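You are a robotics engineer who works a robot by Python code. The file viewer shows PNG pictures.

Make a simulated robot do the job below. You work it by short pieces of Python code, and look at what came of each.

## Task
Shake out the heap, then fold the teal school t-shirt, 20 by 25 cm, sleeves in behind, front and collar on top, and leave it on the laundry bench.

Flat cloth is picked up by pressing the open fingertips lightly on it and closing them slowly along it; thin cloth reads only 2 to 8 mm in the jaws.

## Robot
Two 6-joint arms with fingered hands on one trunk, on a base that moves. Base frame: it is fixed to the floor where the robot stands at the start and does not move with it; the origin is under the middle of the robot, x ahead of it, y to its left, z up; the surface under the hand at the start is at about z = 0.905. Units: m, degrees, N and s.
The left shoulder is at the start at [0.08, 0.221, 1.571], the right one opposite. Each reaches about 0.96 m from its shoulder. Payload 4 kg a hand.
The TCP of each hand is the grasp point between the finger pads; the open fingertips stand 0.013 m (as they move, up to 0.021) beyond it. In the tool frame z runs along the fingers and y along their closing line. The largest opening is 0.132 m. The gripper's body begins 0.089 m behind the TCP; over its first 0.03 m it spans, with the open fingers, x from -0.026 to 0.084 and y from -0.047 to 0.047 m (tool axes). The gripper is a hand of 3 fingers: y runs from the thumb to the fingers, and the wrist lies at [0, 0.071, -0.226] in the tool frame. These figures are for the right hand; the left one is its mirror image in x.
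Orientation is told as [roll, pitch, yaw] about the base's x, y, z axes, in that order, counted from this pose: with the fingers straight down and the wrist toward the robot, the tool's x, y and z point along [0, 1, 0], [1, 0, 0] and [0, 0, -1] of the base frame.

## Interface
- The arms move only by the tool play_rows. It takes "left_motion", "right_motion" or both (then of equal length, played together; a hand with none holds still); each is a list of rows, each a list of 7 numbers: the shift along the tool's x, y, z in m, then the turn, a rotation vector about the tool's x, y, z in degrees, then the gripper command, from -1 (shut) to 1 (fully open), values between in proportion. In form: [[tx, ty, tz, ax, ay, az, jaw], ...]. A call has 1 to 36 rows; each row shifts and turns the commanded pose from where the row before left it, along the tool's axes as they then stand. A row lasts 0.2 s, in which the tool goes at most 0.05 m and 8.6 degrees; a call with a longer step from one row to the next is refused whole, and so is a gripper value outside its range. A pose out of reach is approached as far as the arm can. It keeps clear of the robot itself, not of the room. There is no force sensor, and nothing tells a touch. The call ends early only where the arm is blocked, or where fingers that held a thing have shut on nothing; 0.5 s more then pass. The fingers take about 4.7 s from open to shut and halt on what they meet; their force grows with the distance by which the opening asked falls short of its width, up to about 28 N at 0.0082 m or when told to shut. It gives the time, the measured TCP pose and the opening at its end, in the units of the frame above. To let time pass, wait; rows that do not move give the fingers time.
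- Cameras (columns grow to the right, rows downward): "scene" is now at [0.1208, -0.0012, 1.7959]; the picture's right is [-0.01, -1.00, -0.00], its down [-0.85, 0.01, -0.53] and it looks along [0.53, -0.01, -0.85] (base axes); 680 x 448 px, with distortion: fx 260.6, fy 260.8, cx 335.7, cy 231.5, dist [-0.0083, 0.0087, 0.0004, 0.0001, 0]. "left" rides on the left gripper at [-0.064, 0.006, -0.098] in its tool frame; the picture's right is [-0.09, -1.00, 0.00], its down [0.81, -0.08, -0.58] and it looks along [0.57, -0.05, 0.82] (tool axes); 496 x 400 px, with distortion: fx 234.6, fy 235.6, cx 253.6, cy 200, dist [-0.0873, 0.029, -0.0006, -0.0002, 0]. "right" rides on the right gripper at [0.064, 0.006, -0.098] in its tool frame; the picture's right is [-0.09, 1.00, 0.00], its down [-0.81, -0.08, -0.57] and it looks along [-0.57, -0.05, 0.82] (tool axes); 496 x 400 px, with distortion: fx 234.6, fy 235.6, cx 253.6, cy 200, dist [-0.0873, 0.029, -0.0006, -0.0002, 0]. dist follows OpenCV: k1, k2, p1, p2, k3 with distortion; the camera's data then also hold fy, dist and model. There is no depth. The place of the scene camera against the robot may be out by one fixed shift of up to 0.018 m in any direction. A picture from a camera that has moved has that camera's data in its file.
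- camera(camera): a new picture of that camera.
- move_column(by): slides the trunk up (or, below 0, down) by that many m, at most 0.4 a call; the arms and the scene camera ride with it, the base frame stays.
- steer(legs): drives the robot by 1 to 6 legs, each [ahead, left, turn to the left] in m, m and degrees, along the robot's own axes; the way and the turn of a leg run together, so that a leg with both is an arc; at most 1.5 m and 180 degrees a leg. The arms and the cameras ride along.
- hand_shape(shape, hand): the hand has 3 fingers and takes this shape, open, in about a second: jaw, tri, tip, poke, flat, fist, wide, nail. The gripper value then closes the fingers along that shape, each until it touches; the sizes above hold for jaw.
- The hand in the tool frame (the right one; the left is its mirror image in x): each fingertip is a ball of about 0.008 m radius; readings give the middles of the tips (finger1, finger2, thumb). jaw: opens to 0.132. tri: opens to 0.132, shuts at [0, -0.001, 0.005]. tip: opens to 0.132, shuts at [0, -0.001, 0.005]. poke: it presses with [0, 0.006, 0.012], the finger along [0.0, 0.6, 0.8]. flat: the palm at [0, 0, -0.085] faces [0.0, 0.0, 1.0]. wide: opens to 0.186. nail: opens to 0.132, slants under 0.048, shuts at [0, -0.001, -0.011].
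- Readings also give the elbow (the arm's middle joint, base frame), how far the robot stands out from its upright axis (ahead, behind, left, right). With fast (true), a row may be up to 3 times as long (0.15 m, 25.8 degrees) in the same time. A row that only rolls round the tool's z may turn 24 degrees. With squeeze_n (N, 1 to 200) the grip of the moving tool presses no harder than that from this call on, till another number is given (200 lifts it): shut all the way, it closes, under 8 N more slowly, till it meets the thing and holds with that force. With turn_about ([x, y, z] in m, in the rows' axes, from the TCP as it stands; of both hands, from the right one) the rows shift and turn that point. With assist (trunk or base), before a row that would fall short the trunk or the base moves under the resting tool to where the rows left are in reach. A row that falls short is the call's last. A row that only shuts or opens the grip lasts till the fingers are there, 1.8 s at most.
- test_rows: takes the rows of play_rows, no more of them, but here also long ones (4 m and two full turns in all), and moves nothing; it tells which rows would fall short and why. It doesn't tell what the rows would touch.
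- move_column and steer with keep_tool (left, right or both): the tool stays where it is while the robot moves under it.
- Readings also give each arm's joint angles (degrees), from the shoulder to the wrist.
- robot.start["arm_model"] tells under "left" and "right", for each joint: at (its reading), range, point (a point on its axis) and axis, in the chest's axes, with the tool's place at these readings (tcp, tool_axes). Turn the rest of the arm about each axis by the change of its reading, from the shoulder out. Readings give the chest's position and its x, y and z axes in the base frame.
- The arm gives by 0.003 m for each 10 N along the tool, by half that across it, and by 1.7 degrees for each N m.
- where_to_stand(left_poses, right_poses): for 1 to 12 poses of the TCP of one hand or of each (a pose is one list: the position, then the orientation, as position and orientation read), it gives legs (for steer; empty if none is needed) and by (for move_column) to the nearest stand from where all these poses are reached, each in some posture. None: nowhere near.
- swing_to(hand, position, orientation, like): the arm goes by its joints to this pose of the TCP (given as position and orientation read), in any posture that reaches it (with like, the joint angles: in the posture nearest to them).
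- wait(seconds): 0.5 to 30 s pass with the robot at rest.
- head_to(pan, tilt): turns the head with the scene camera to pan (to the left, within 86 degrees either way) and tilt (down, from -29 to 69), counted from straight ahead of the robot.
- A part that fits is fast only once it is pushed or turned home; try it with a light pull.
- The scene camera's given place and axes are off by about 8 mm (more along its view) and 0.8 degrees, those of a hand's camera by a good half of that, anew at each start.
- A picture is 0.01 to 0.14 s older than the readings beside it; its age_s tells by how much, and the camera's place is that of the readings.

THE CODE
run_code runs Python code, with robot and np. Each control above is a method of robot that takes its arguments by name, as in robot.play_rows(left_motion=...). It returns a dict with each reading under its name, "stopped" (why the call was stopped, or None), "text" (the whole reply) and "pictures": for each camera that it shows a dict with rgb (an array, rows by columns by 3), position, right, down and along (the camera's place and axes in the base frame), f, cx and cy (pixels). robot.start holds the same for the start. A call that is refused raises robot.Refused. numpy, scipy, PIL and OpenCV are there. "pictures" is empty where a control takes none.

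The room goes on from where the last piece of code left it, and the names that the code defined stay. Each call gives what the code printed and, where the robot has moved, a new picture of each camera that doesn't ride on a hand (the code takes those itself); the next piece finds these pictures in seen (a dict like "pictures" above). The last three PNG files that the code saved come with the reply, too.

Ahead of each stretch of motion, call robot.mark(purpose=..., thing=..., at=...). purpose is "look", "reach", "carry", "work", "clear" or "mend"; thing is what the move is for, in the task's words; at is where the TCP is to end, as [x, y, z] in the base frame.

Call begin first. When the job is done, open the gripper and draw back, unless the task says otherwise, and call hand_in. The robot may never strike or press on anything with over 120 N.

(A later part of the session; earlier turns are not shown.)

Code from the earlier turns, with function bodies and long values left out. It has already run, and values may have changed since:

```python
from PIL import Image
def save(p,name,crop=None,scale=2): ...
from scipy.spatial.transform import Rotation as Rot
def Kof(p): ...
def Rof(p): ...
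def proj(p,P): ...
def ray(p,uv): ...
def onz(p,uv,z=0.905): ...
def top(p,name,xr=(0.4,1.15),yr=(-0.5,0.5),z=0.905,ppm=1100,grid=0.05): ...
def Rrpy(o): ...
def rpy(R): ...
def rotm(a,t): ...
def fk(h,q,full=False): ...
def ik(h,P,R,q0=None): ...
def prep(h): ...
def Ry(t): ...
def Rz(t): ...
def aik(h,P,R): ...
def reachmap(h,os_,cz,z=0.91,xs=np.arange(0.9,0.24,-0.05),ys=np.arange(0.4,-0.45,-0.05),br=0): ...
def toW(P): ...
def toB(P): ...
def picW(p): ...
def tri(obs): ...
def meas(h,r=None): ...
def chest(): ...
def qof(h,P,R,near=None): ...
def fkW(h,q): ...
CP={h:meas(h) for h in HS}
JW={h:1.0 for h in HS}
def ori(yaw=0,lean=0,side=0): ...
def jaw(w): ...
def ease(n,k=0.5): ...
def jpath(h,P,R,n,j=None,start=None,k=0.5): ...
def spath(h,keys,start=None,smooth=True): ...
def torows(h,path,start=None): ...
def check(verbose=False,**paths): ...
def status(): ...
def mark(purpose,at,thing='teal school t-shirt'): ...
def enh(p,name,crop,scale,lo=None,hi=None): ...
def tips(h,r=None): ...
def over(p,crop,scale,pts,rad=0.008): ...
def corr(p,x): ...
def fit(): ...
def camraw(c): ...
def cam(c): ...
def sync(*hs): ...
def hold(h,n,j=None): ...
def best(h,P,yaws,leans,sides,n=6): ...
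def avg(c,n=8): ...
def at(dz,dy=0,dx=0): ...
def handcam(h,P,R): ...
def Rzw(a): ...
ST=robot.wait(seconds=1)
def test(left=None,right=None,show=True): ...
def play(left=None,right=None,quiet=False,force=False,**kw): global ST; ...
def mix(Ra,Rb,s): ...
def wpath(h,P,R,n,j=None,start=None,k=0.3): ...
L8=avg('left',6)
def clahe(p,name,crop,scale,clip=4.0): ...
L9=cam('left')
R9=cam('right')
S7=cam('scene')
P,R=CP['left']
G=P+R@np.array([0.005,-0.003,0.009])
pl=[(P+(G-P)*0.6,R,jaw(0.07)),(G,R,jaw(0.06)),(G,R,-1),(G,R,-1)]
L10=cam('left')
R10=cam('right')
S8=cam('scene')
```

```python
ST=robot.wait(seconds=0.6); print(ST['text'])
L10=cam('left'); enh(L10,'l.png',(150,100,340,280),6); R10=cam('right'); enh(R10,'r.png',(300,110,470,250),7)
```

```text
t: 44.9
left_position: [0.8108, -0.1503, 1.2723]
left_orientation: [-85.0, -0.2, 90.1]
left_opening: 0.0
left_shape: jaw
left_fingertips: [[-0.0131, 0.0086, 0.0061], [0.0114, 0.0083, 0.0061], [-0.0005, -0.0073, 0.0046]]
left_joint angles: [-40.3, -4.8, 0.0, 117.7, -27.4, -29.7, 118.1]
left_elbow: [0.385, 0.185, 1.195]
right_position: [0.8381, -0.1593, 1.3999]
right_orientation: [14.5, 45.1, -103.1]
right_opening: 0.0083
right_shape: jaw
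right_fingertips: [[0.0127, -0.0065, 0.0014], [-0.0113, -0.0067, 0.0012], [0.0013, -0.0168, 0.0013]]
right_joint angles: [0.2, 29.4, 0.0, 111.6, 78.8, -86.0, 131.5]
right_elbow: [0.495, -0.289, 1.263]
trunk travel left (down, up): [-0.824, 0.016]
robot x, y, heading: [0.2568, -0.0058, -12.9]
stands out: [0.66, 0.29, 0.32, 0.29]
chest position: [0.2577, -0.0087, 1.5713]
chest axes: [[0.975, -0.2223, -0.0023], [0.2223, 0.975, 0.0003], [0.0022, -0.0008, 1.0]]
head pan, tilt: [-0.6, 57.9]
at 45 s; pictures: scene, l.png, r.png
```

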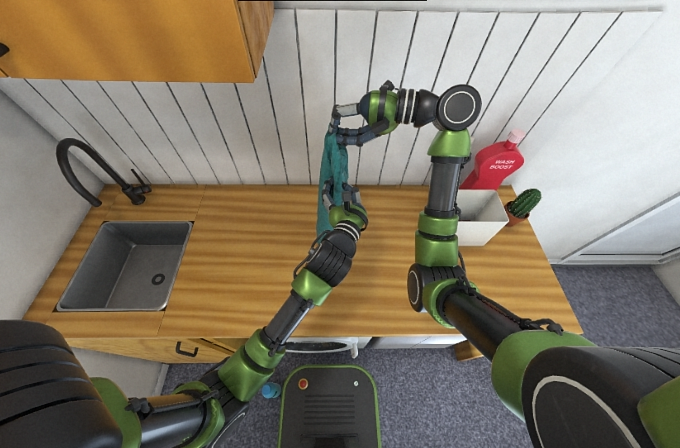

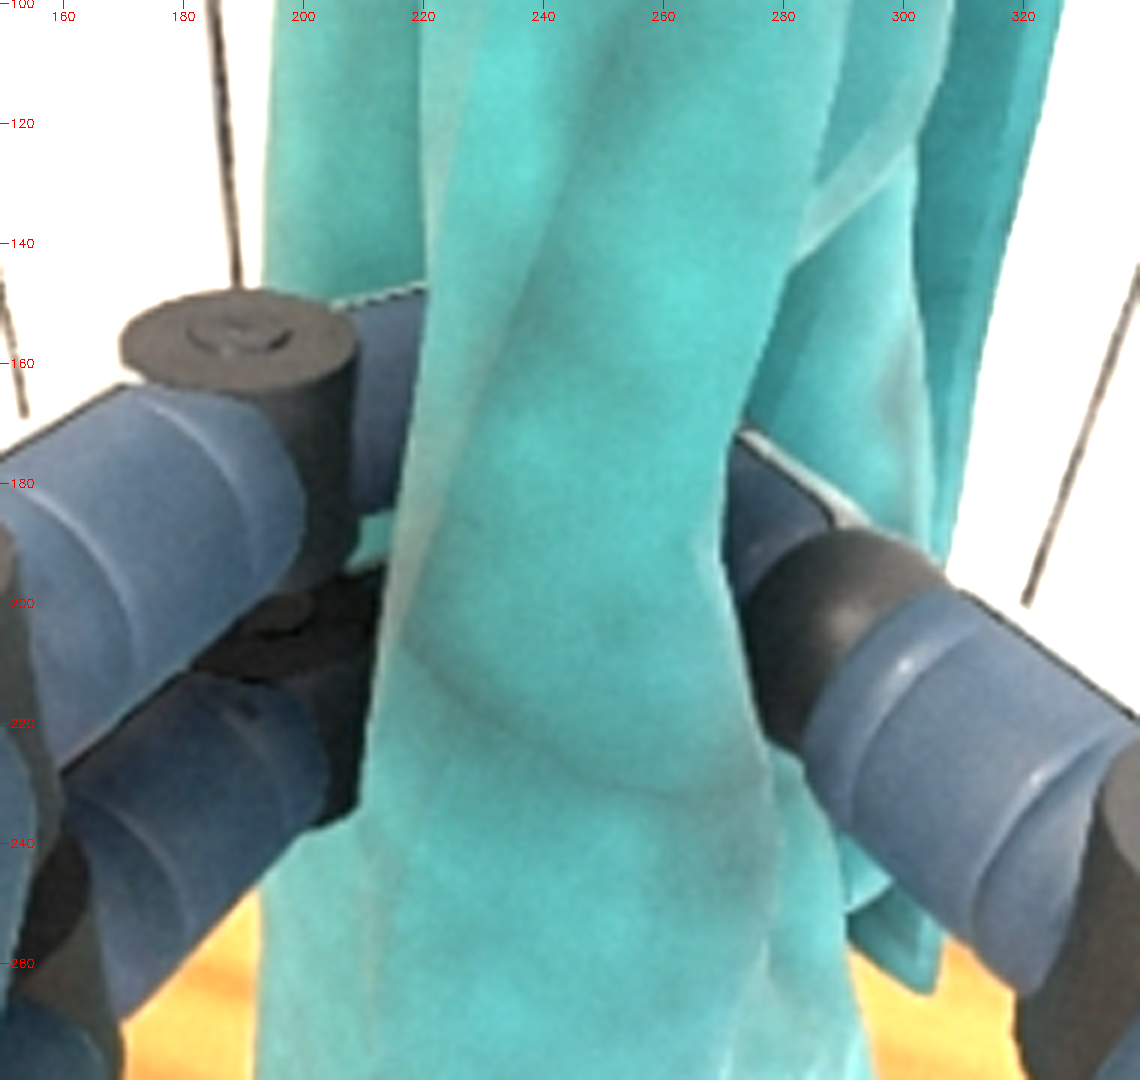

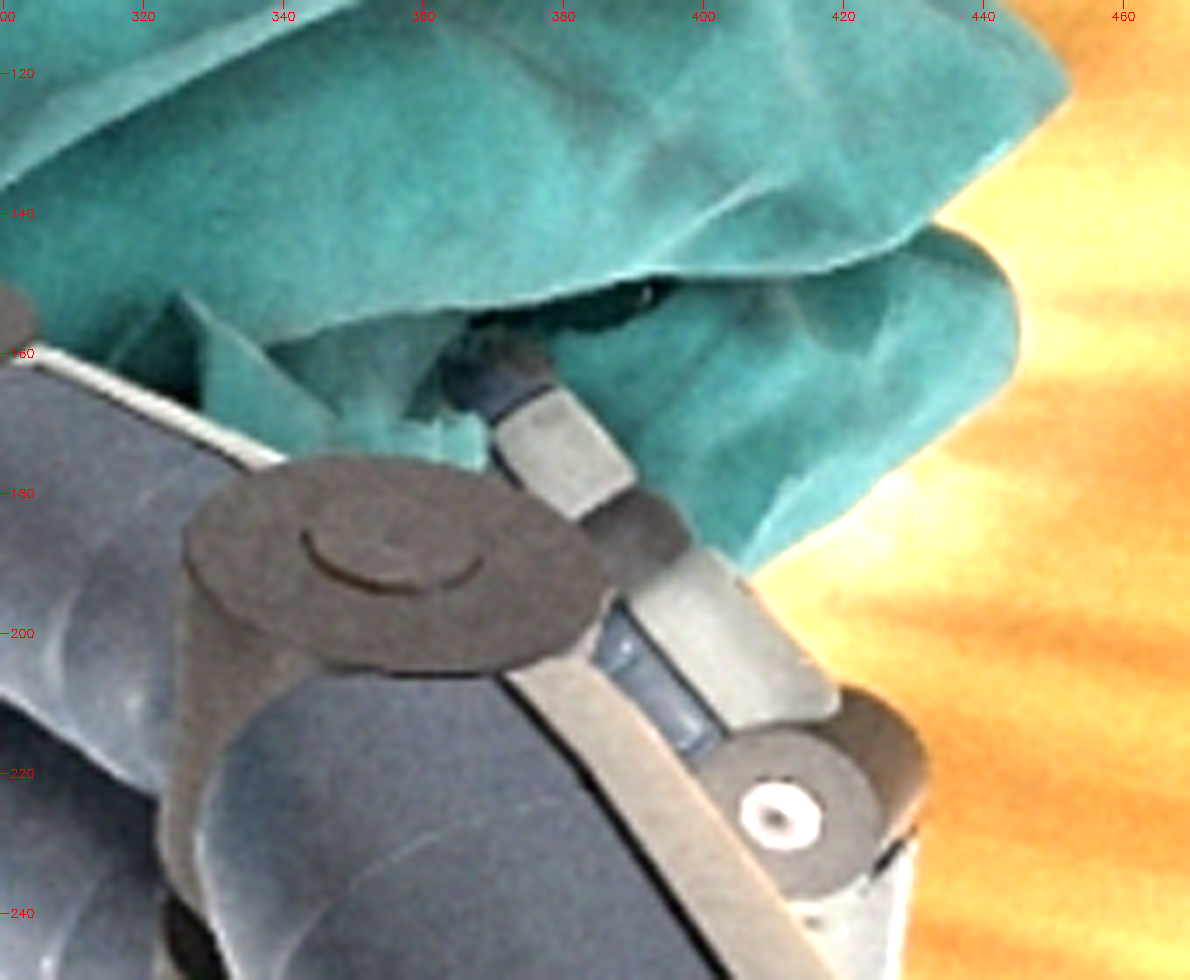

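```python
sync('left'); P,R=CP['left']
G=P+np.array([-0.03,0.012,0.004])
pl=spath('left',[(4,G,None,-1)])
print(np.linalg.norm(P-meas('right')[0]),np.linalg.norm(G-meas('right')[0]))
mark('work',G)
play(left=pl); print(ST['left_fingertips'])
L11=cam('left'); R11=cam('right')
Image.fromarray(np.hstack([L10['rgb'],L11['rgb']])).resize((1488,600),Image.BICUBIC).save('l.png'); save(R11,'r.png')
```

```text
0.13079774462887342 0.1375817532984155
left P [ 0.5425 -0.0052  1.2767] rpy [-85.   -0.2 103. ] open 0.0 err [ 0.0002 -0.0001  0.0004] 0.0deg q [-42.2, -9.1, 0.0, 122.8, -30.1, -31.1, 120.4]
right P [ 0.6006 -0.0195  1.4   ] rpy [ 14.5  45.1 -90.2] open 0.0083 err [-0.0002  0.0007  0.0002] 0.0deg q [0.2, 29.4, 0.0, 111.6, 78.8, -86.0, 131.4]
t 46.2 stopped None chest [ 0.001 -0.002  1.571]
[[-0.0131, 0.0086, 0.0061], [0.0114, 0.0083, 0.0061], [-0.0005, -0.0073, 0.0046]]
at 46 s; pictures: scene, l.png, r.png
```

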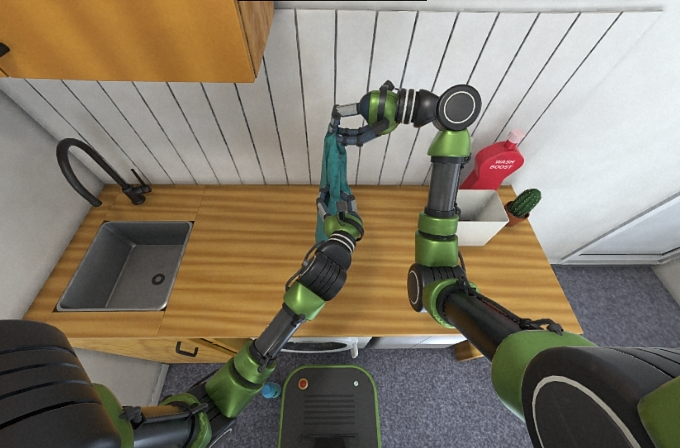

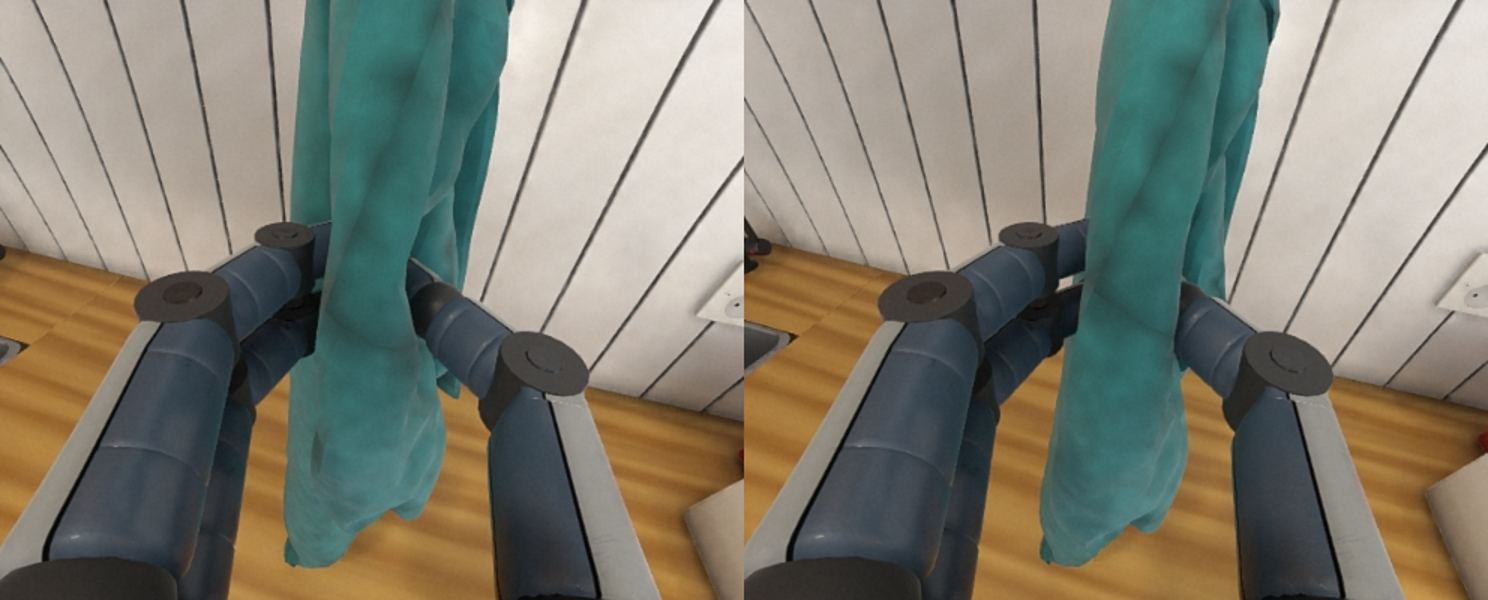

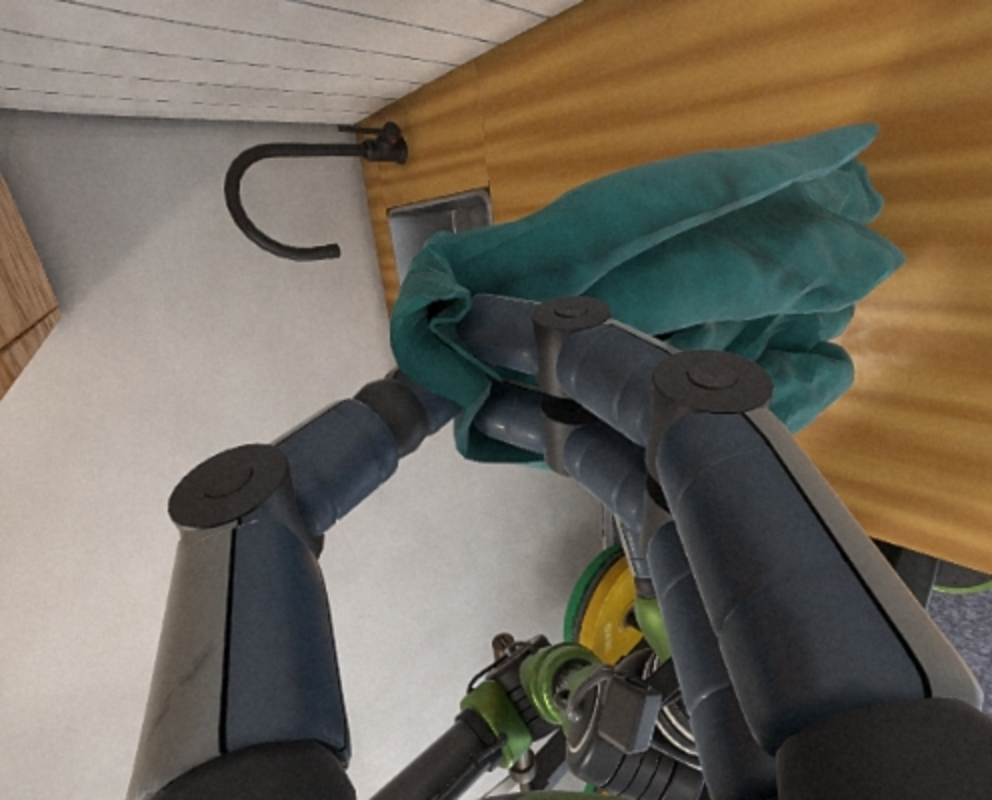

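```python
mark('mend',CP['left'][0])
ST=robot.hand_shape(shape='tip',hand='left'); JW['left']=1.0
print(ST['left_fingertips'],ST['left_opening']); status()
L12=cam('left'); R12=cam('right'); S9=cam('scene')
save(L12,'l.png',scale=2); save(R12,'r.png'); save(S9,'s.png',(270,110,410,290),5)
```

```text
[[-0.0116, 0.0688, 0.0068], [0.0117, 0.0688, 0.0067], [0.0009, -0.0713, 0.006]] 0.1314
left P [ 0.5425 -0.0053  1.2766] rpy [-85.   -0.2 103. ] open 0.1314 err [ 0.0002 -0.0002  0.0003] 0.0deg q [-42.2, -9.2, 0.0, 122.8, -30.2, -31.2, 120.5]
right P [ 0.601  -0.0196  1.4   ] rpy [ 14.5  45.1 -90.2] open 0.0083 err [0.0002 0.0006 0.0002] 0.0deg q [0.2, 29.4, 0.0, 111.6, 78.8, -86.0, 131.4]
t 47.1 stopped None chest [ 0.001 -0.002  1.571]
at 47 s; pictures: scene, l.png, r.png, s.png
```

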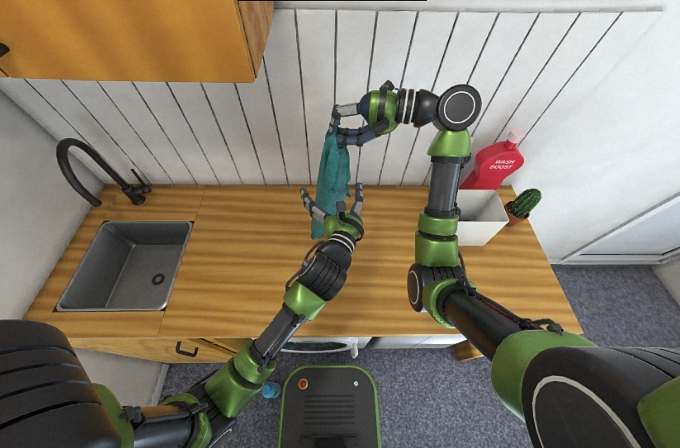

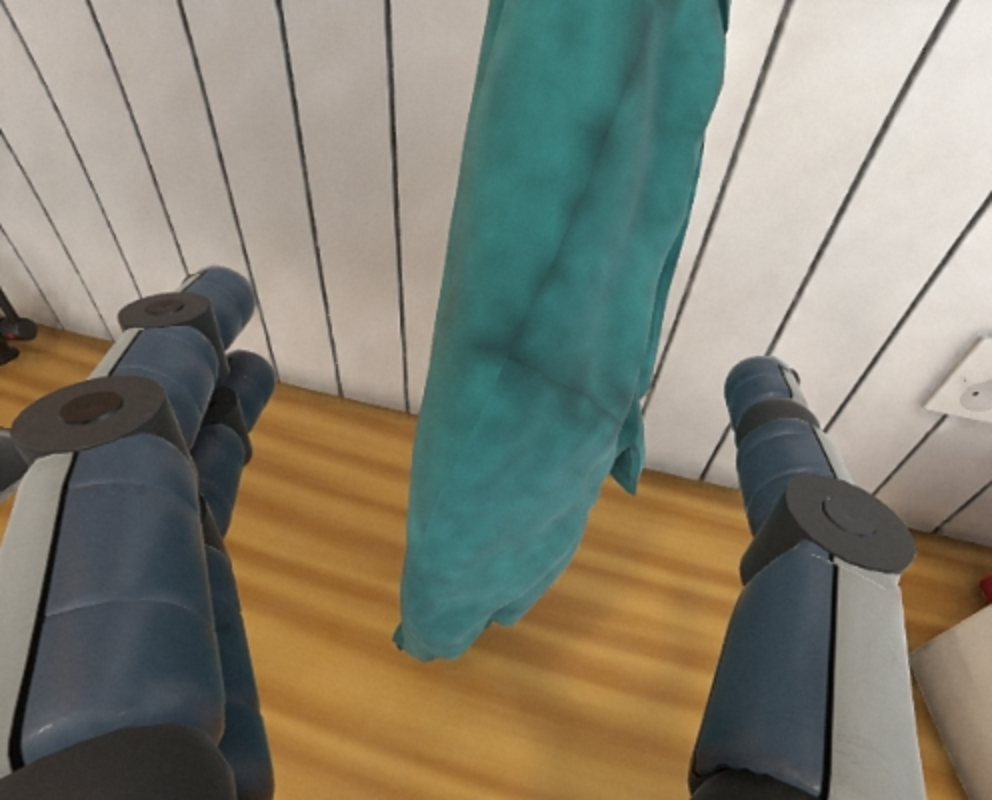

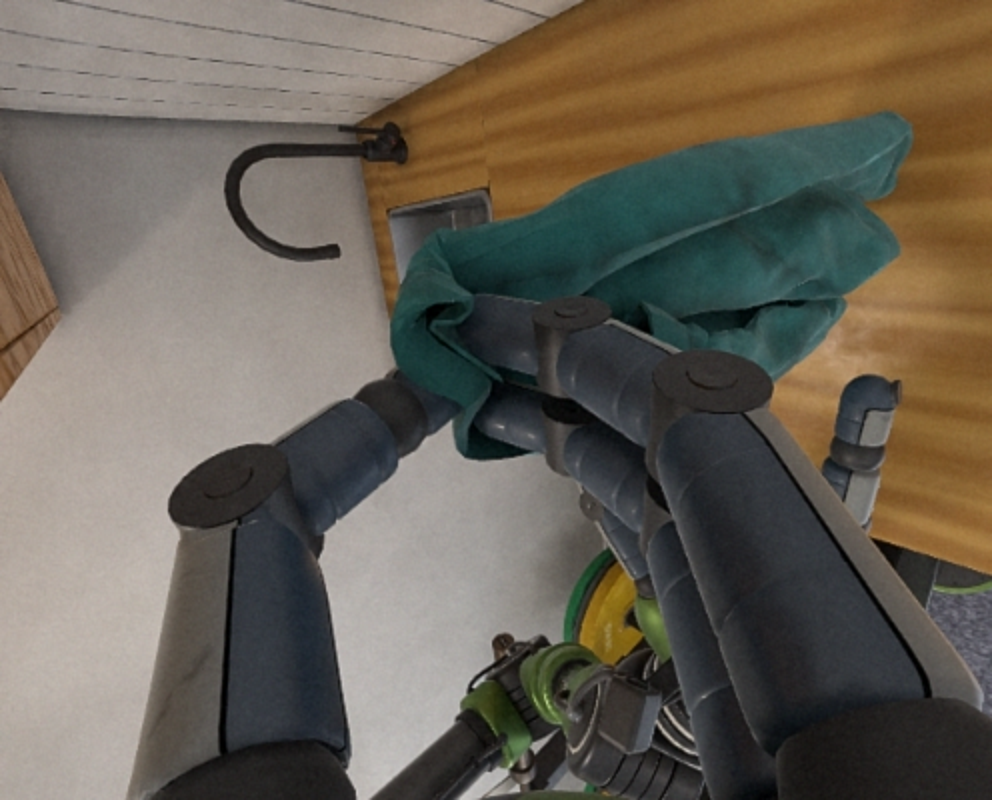

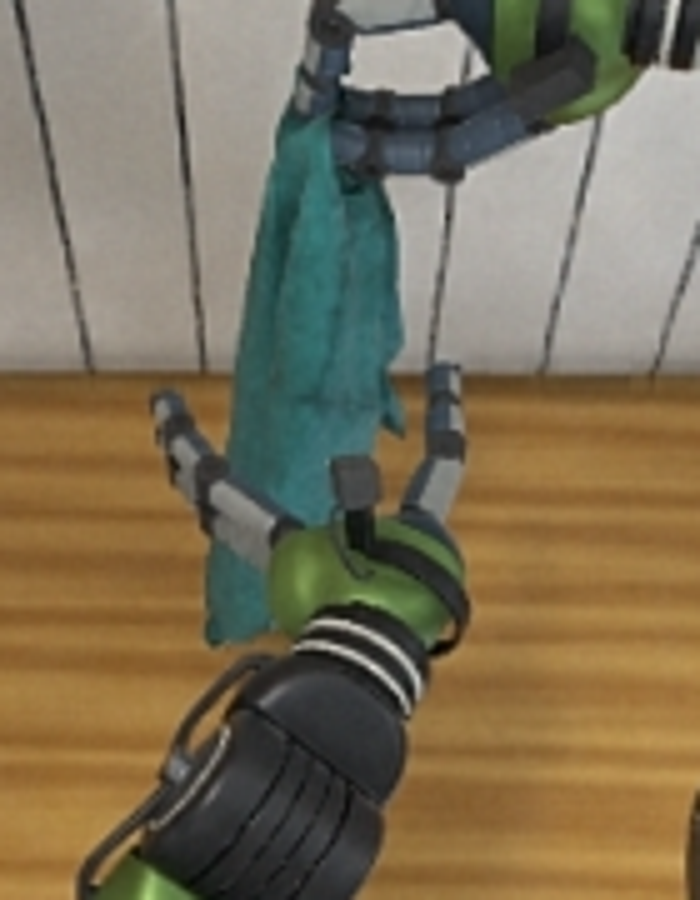

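```python
L13=cam('left'); S10=cam('scene')
sync('left'); P,R=CP['left']; G=np.array([0.574,-0.017,1.272])
pl=spath('left',[(8,G,None,None)]); pl=[(p,r,jaw(0.07)) for p,r,j in pl]+[(G,R,-1)]*2
mark('mend',G)
play(left=pl); print(ST['left_fingertips'])
L14=cam('left'); R14=cam('right')
Image.fromarray(np.hstack([L13['rgb'],L14['rgb']])).resize((1488,600),Image.BICUBIC).save('l.png'); save(R14,'r.png')
```

```text
left P [ 0.5736 -0.0162  1.2712] rpy [-85.   -0.2 103. ] open 0.0 err [-0.0004  0.0008 -0.0008] 0.0deg q [-40.0, -4.8, 0.0, 117.5, -27.0, -29.5, 117.8]
right P [ 0.6009 -0.0198  1.3999] rpy [ 14.5  45.1 -90.2] open 0.0083 err [0.0001 0.0004 0.0001] 0.0deg q [0.2, 29.4, 0.0, 111.6, 78.8, -86.0, 131.5]
t 55.7 stopped None chest [ 0.002 -0.003  1.571]
[[-0.0118, 0.0059, 0.0063], [0.012, 0.0045, 0.0061], [0.0001, -0.01, 0.0049]]
at 56 s; pictures: scene, l.png, r.png
```

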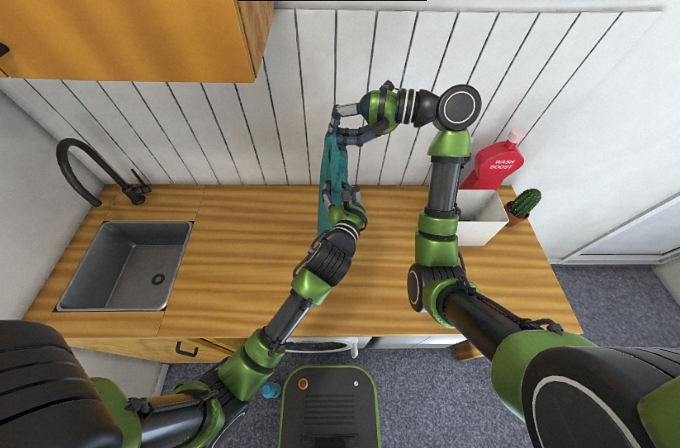

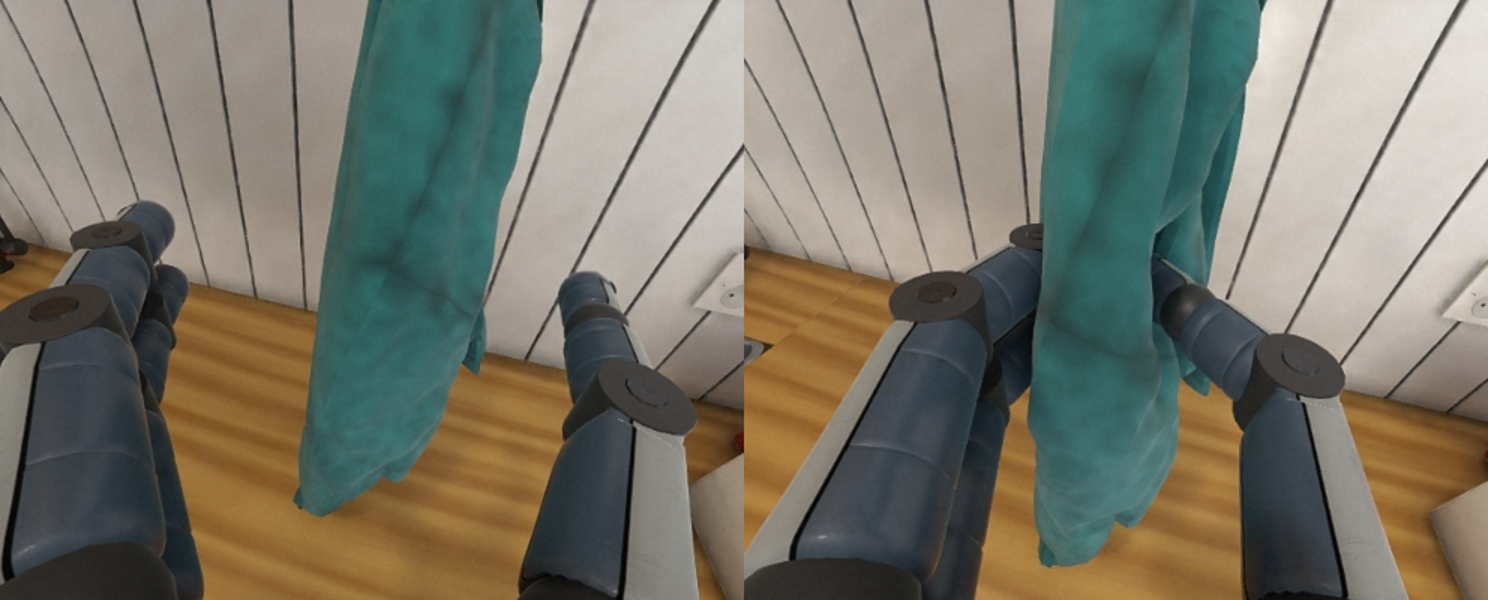

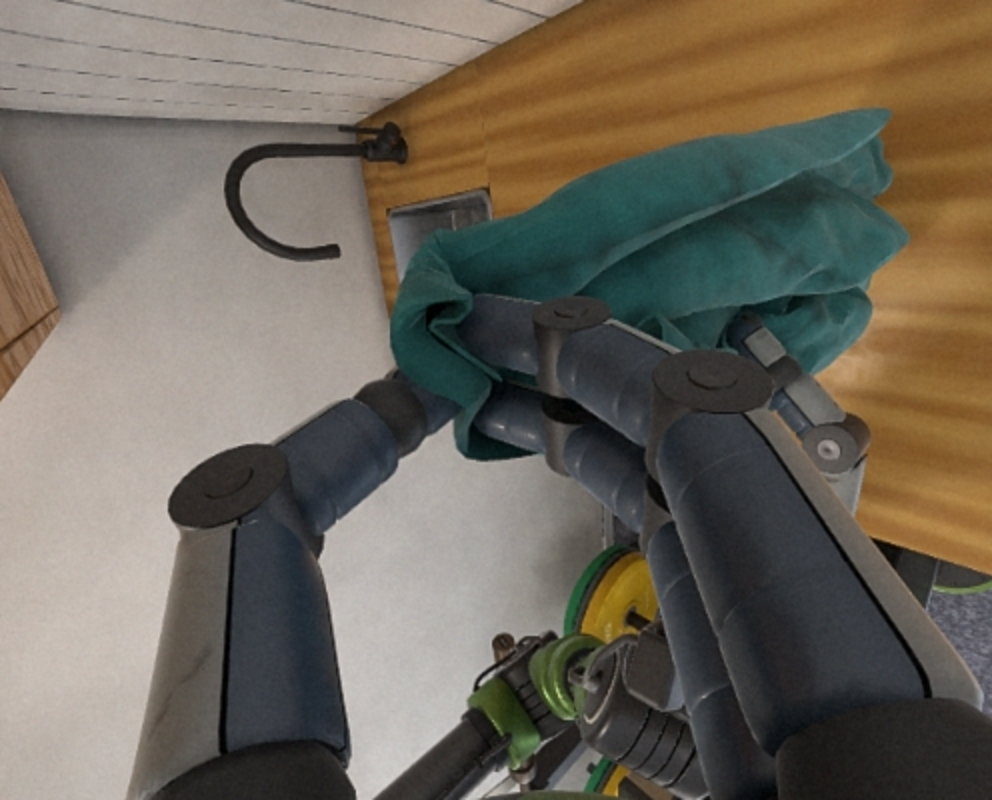

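```python
P,R=CP['left']; G=P+np.array([-0.03,0.012,0.004])
mark('work',G)
play(left=spath('left',[(4,G,None,-1)])); print(ST['left_fingertips'])
L15=cam('left'); R15=cam('right')
Image.fromarray(np.hstack([L14['rgb'],L15['rgb']])).resize((1488,600),Image.BICUBIC).save('l.png'); save(R15,'r.png')
```

```text
left P [ 0.5439 -0.0042  1.2753] rpy [-85.   -0.3 103. ] open 0.0 err [-0.0001  0.0008 -0.0007] 0.1deg q [-41.9, -9.2, 0.0, 122.6, -29.7, -30.8, 120.1]
right P [ 0.6006 -0.0195  1.3999] rpy [ 14.5  45.1 -90.2] open 0.0083 err [-0.0002  0.0007  0.0001] 0.0deg q [0.2, 29.4, 0.0, 111.6, 78.8, -86.0, 131.4]
t 57.0 stopped None chest [ 0.001 -0.002  1.571]
[[-0.0118, 0.0059, 0.0063], [0.012, 0.0045, 0.0061], [0.0001, -0.01, 0.0049]]
at 57 s; pictures: scene, l.png, r.png
```

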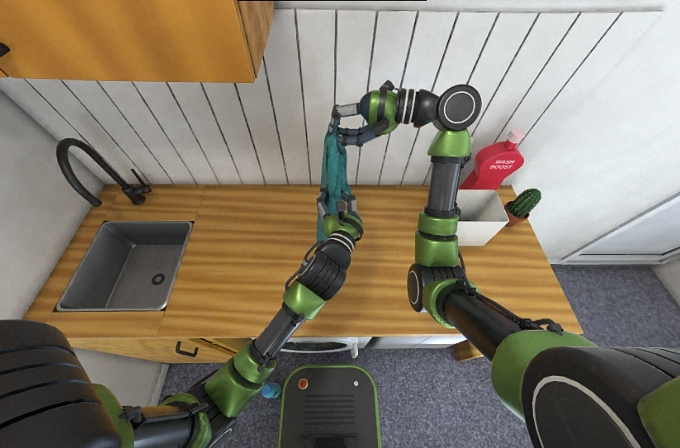

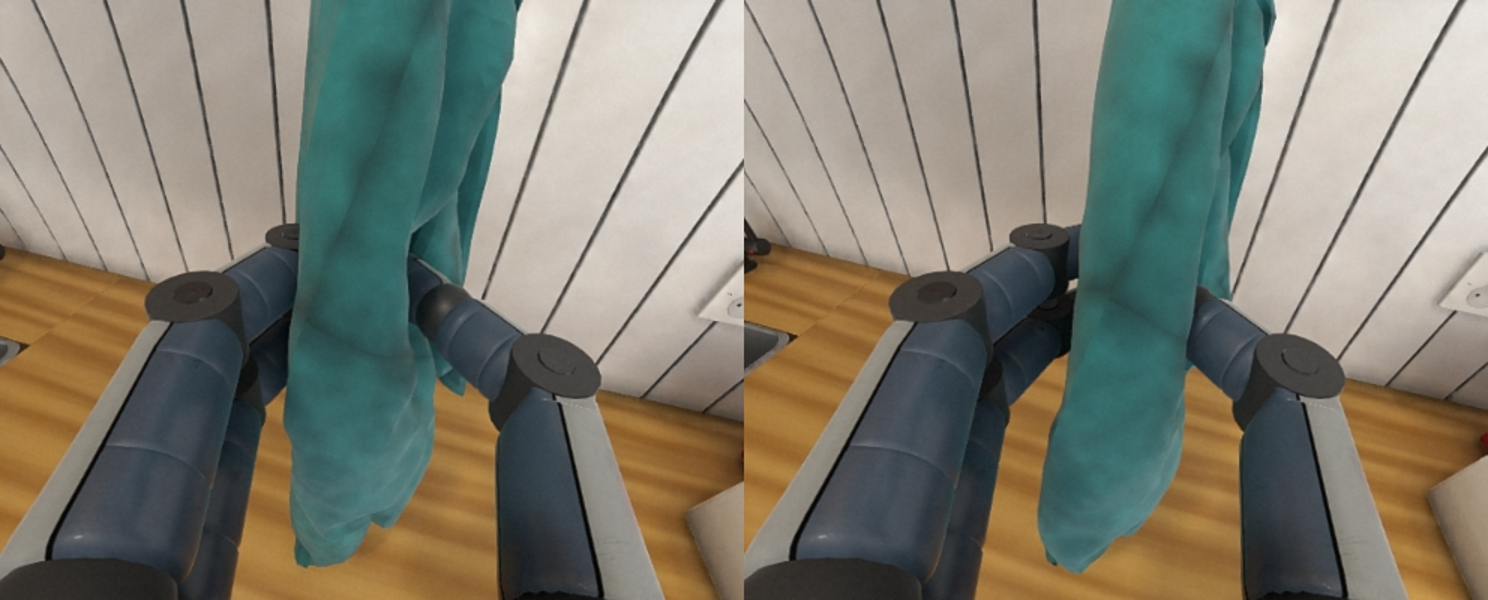

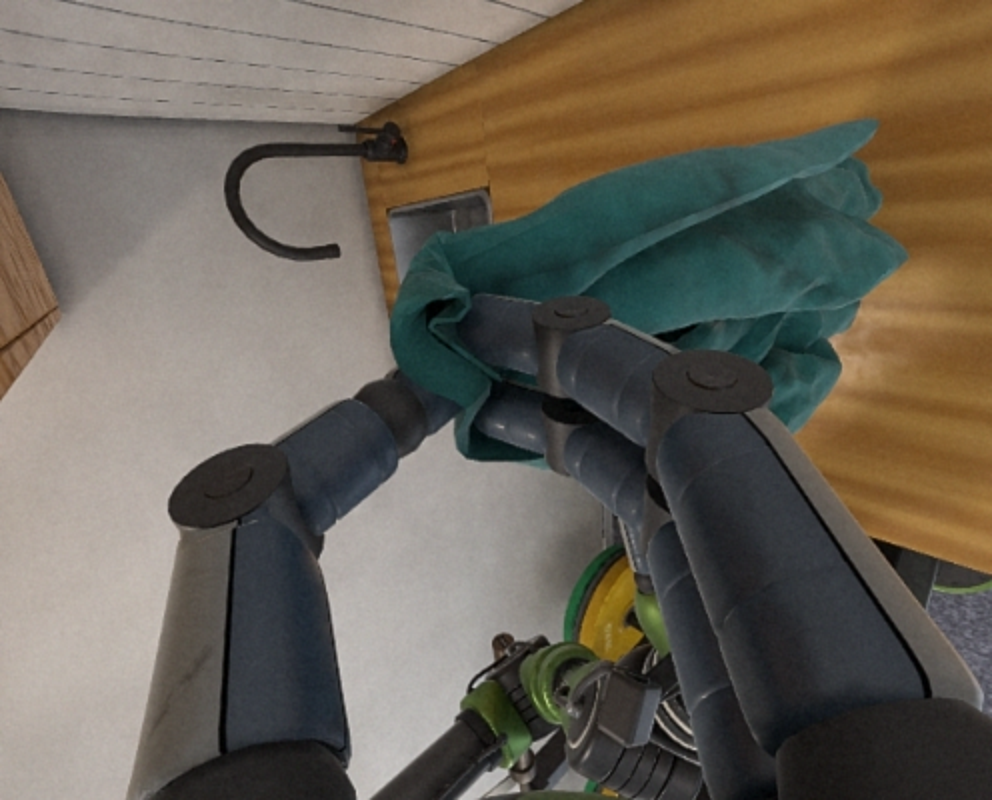

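```python
sync()
Pl,Rl=CP['left']; Pr,Rr=CP['right']
for o in [(0,60,0),(0,75,0),(0,90,0),(20,70,0),(30,60,-20),(45,60,0),(45,45,-20),(60,45,-30)]:
    for P in [[0.55,0.09,1.42],[0.56,0.07,1.36]]:
        q,m=qof('left',np.array(P),ori(*o),np.array(ST['left_joint angles'])); print(o,P,int(m),np.round(q),'turn %.0f'%np.degrees(Rot.from_matrix(ori(*o)@Rl.T).magnitude()))
```

```text
(0, 60, 0) [0.55, 0.09, 1.42] -32 [ -22.   31.    0.  136.  -14. -147.    9.] turn 97
(0, 60, 0) [0.56, 0.07, 1.36] -21 [ -25.   22.    0.  133.  -12. -136.   15.] turn 97
(0, 75, 0) [0.55, 0.09, 1.42] -13 [ -25.   20.    0.  142.  -18. -129.    9.] turn 93
(0, 75, 0) [0.56, 0.07, 1.36] -1 [ -28.   12.    0.  137.  -17. -116.   15.] turn 93
(0, 90, 0) [0.55, 0.09, 1.42] 2 [ -27.    8.    0.  145.  -21. -105.   13.] turn 91
(0, 90, 0) [0.56, 0.07, 1.36] 9 [-30.   1.   0. 138. -22. -93.  19.] turn 91
(20, 70, 0) [0.55, 0.09, 1.42] -15 [ -20.   22.    0.  142.    2. -131.   34.] turn 75
(20, 70, 0) [0.56, 0.07, 1.36] -2 [ -23.   14.    0.  138.    0. -118.   35.] turn 75
(30, 60, -20) [0.55, 0.09, 1.42] -8 [  -7.   24.    0.  141.   41. -124.   67.] turn 54
(30, 60, -20) [0.56, 0.07, 1.36] 1 [ -10.   15.    0.  137.   35. -113.   60.] turn 54
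(45, 60, 0) [0.55, 0.09, 1.42] -14 [ -15.   26.    0.  141.   25. -129.   68.] turn 56
(45, 60, 0) [0.56, 0.07, 1.36] -2 [ -17.   17.    0.  137.   20. -117.   63.] turn 56
(45, 45, -20) [0.55, 0.09, 1.42] -9 [  -3.   30.    0.  134.   60. -124.   91.] turn 55
(45, 45, -20) [0.56, 0.07, 1.36] -2 [  -6.   22.    0.  131.   52. -117.   82.] turn 55
(60, 45, -30) [0.55, 0.09, 1.42] 9 [   3.   23.    0.  136.   66. -105.  101.] turn 49
(60, 45, -30) [0.56, 0.07, 1.36] 14 [ -1.  15.   0. 132.  61. -99.  92.] turn 49
at 57 s; pictures: none, as the robot has not moved
```

```python
Re=ori(35,75,-20)
Gr=np.array([0.575,-0.04,1.385])
pr=spath('right',[(12,Gr,None,-1)])
rel0=Pl-Pr; rel1=np.array([-0.025,0.128,0.025]); pl=[]
for i,s_ in enumerate(ease(12,0.4)):
    v=rel0*(1-s_)+rel1*s_; v=v/np.linalg.norm(v)*(np.linalg.norm(rel0)*(1-s_)+0.133*s_)
    pl.append((pr[i][0]+v,mix(Rl,Re,min(s_,1)),-1))
check(True,left=pl); check(right=pr)
mark('work',pl[-1][0])
play(left=pl,right=pr); print(ST['left_fingertips'],ST['right_fingertips'])
L16=cam('left'); R16=cam('right'); S11=cam('scene')
save(L16,'l.png'); save(R16,'r.png'); save(S11,'s.png',(240,100,420,290),5)
```

```text
[0.54  0.002 1.276] [-85.  -2. 102.] [-40. -10.   0. 124. -22. -31. 112.] 23
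[0.537 0.011 1.279] [-84.  -5. 100.] [-38. -11.   0. 126. -15. -33. 103.] 20
[0.533 0.023 1.283] [-84.  -8.  98.] [-35. -13.   0. 129.  -6. -36.  93.] 17
[0.531 0.038 1.292] [-83. -11.  96.] [-31. -14.   0. 133.   3. -41.  83.] 14
[0.529 0.055 1.305] [-82. -14.  93.] [-27. -14.   0. 137.  11. -48.  74.] 10
[0.53  0.071 1.322] [-81. -17.  91.] [-22. -13.   0. 140.  17. -57.  67.] 6
[0.533 0.083 1.343] [-80. -21.  88.] [-18. -10.   0. 143.  22. -67.  63.] 3
[0.538 0.09  1.363] [-79. -24.  85.] [-14.  -5.   0. 145.  24. -77.  61.] 2
[0.542 0.093 1.38 ] [-77. -27.  82.] [-12.  -1.   0. 146.  26. -85.  60.] 1
[0.546 0.093 1.394] [-76. -29.  80.] [-11.   4.   0. 146.  27. -92.  59.] 0
[0.549 0.091 1.404] [-74. -31.  77.] [-11.   7.   0. 146.  28. -97.  59.] 1
[0.55  0.088 1.41 ] [-73. -33.  75.] [ -11.   10.    0.  146.   28. -101.   58.] 1
left n 12 step 0.024 turn 4.2 dq 10 zmin 1.276 margins [23, 20, 17, 14, 10, 6, 3, 2, 1, 0, 1, 1] q end [ -11.   10.    0.  146.   28. -101.   58.]
right n 12 step 0.003 turn 0.0 dq 1 zmin 1.385 margins [29, 28, 28, 28, 28, 28, 28, 28, 27, 27, 27, 27] q end [  3.  25.   0. 115.  81. -87. 131.]
left P [0.5493 0.0887 1.4104] rpy [-73.2 -33.3  75.4] open 0.0 err [-0.0007  0.0005  0.0004] 0.1deg q [-11.3, 9.2, 0.0, 147.0, 27.9, -101.8, 58.6]
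right P [ 0.5746 -0.0402  1.3852] rpy [ 14.5  45.1 -90.2] open 0.0083 err [-0.0004 -0.0002  0.0002] 0.0deg q [2.9, 24.9, 0.0, 116.3, 81.0, -87.7, 131.4]
t 60.1 stopped None chest [ 0.002 -0.002  1.571]
[[-0.0117, 0.0058, 0.0052], [0.0124, 0.0041, 0.0061], [0.0004, -0.009, 0.0051]] [[0.0127, -0.0065, 0.0014], [-0.0113, -0.0067, 0.0012], [0.0013, -0.0168, 0.0013]]
at 60 s; pictures: scene, l.png, r.png, s.png
```

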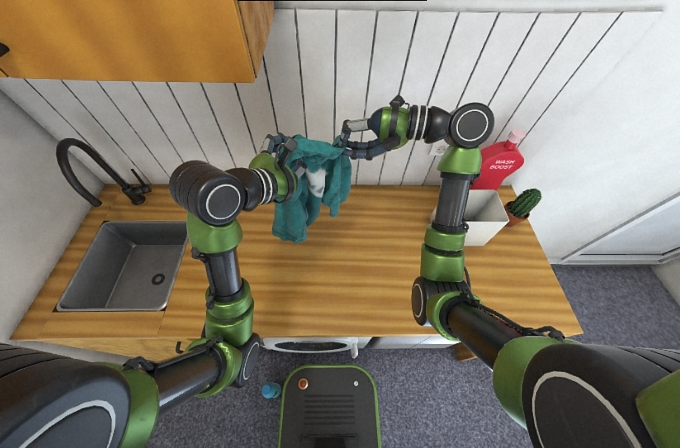

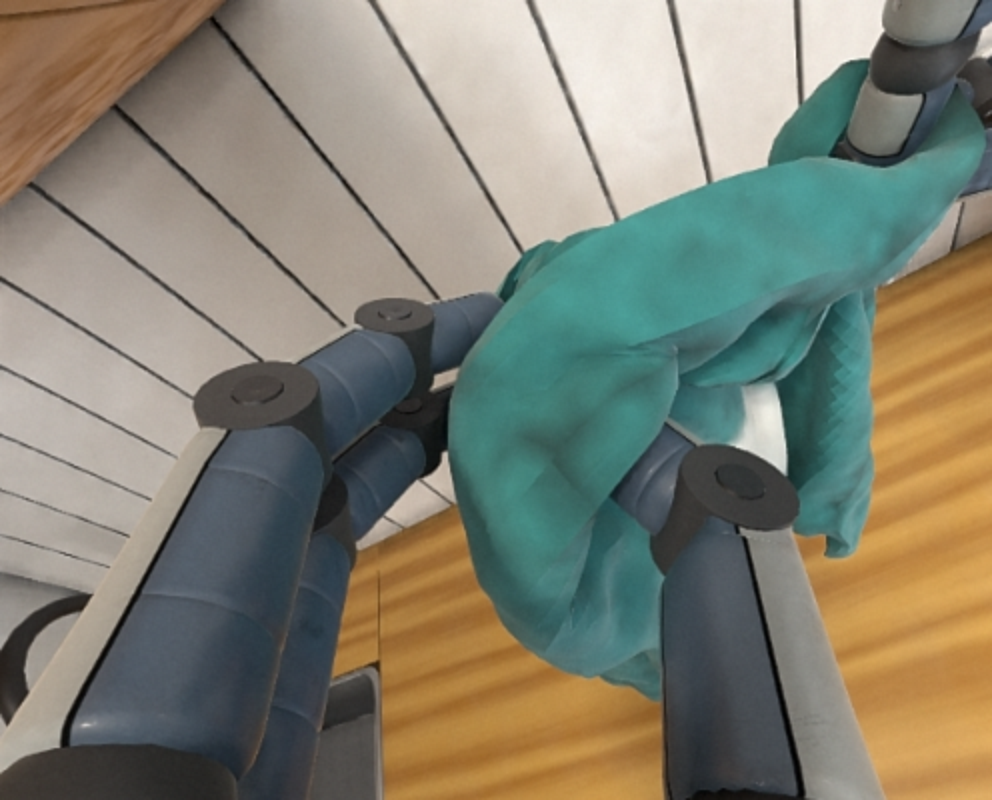

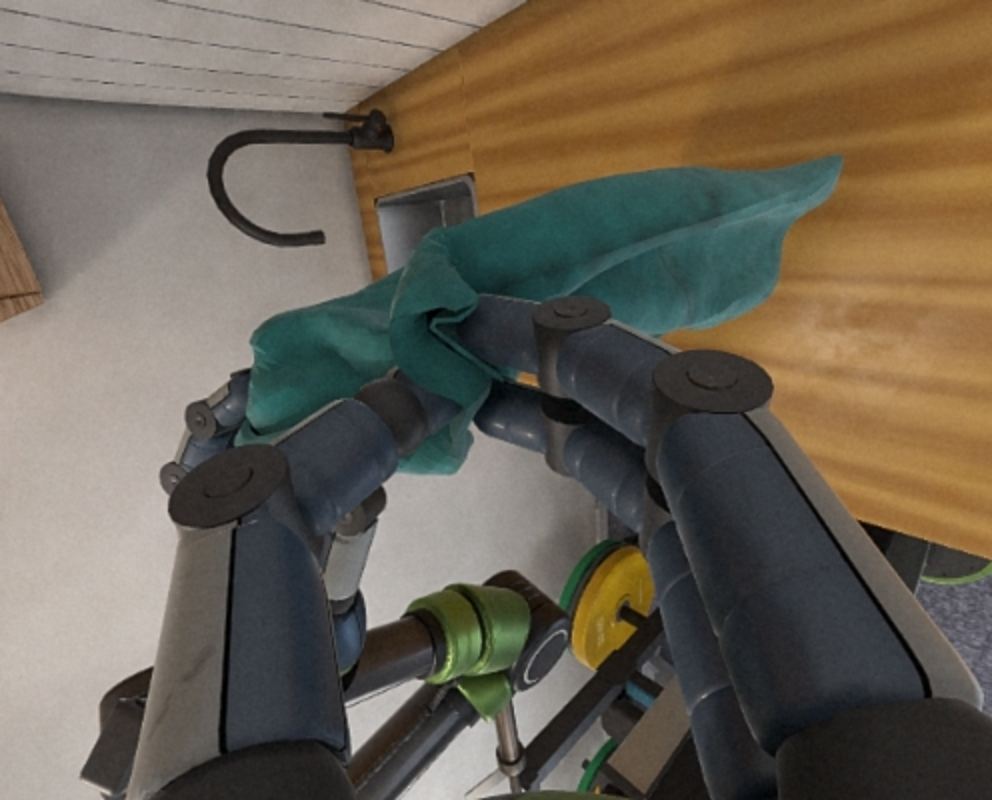

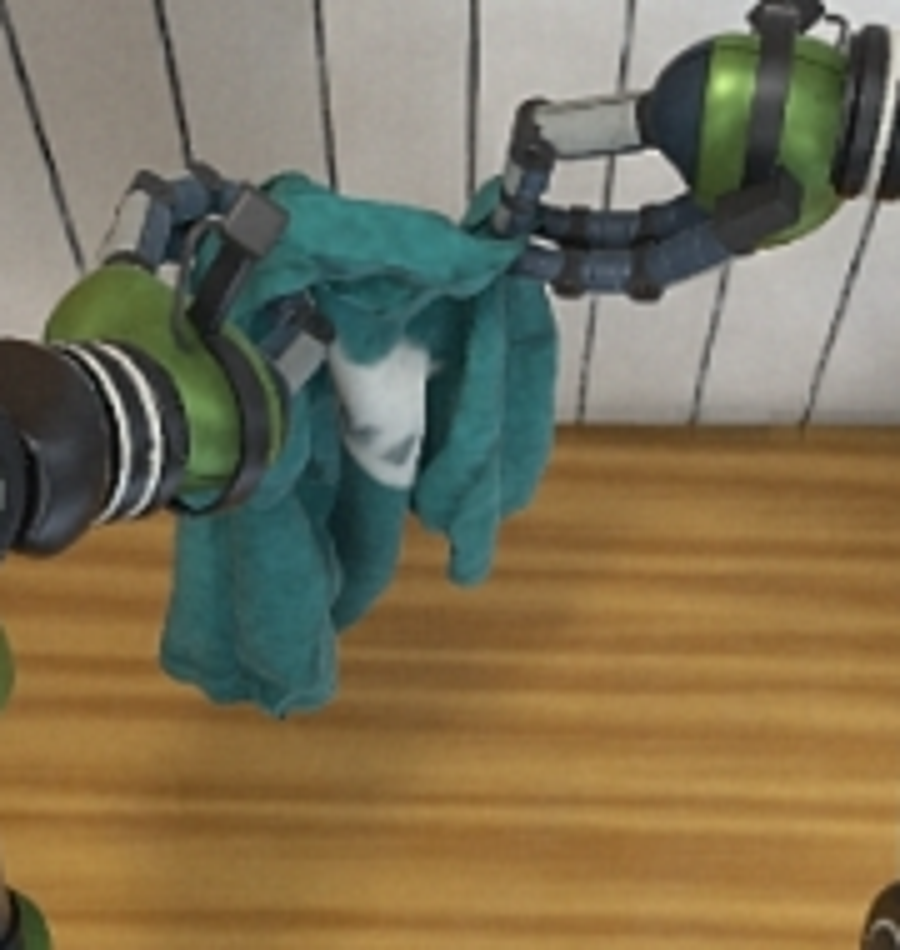

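```python
sync()
Pl,Rl=CP['left']; Pr,Rr=CP['right']
G=np.array([0.585,-0.005,1.32]); print(np.linalg.norm(G-Pl))
pr=spath('right',[(3,[0.58,-0.03,1.352],None,-1),(3,G,None,-1)])
mark('work',G)
play(right=pr)
S12=cam('scene'); L17=cam('left')
print(ST['left_fingertips'])
save(L17,'l.png'); save(S12,'s.png',(240,100,420,290),5)
for o in [(0,30,90),(0,45,90),(-30,30,70),(-45,30,70),(-90,30,80)]:
    for P in [[0.53,-0.10,1.18],[0.54,0.03,1.15]]:
        q,m=qof('right',np.array(P),ori(*o),np.array(ST['right_joint angles'])); print(o,P,int(m),None if q is None else np.round(q),'turn %.0f'%np.degrees(Rot.from_matrix(ori(*o)@Rr.T).magnitude()))
```

```text
0.13498685162176777
left P [0.5495 0.0888 1.4099] rpy [-73.1 -33.4  75.4] open 0.0 err [ 0.0003  0.0002 -0.0005] 0.1deg q [-11.4, 9.2, 0.0, 146.9, 27.7, -101.8, 58.6]
right P [ 0.5853 -0.0045  1.3205] rpy [ 14.5  45.2 -90.2] open 0.0083 err [0.0003 0.0005 0.0005] 0.1deg q [-1.7, 19.8, 0.0, 110.9, 78.5, -82.6, 121.5]
t 61.9 stopped None chest [ 0.002 -0.002  1.571]
[[-0.0117, 0.0058, 0.0052], [0.0124, 0.0041, 0.0061], [0.0004, -0.009, 0.0051]]
(0, 30, 90) [0.53, -0.1, 1.18] 0 [  15.    5.    0.   87.   91. -115.    3.] turn 83
(0, 30, 90) [0.54, 0.03, 1.15] 17 [ -3.   5.   0.  82.  90. -97.  -3.] turn 83
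(0, 45, 90) [0.53, -0.1, 1.18] 15 [ 14.  -4.   0.  98.  91. -99.   4.] turn 80
(0, 45, 90) [0.54, 0.03, 1.15] 36 [ -7.  -3.   0.  92.  90. -78.  -1.] turn 80
(-30, 30, 70) [0.53, -0.1, 1.18] 4 [  15.    4.    0.   96.   93. -110.   36.] turn 57
(-30, 30, 70) [0.54, 0.03, 1.15] 23 [ -4.   3.   0.  92.  89. -92.  31.] turn 57
(-45, 30, 70) [0.53, -0.1, 1.18] 10 [  15.    2.    0.   96.  100. -104.   48.] turn 45
(-45, 30, 70) [0.54, 0.03, 1.15] 28 [ -4.   2.   0.  91.  97. -86.  40.] turn 45
(-90, 30, 80) [0.53, -0.1, 1.18] 34 [ 14.  -4.   0.  92. 122. -80.  75.] turn 38
(-90, 30, 80) [0.54, 0.03, 1.15] 34 [ -8.  -3.   0.  85. 129. -66.  58.] turn 38
at 62 s; pictures: scene, l.png, s.png
```

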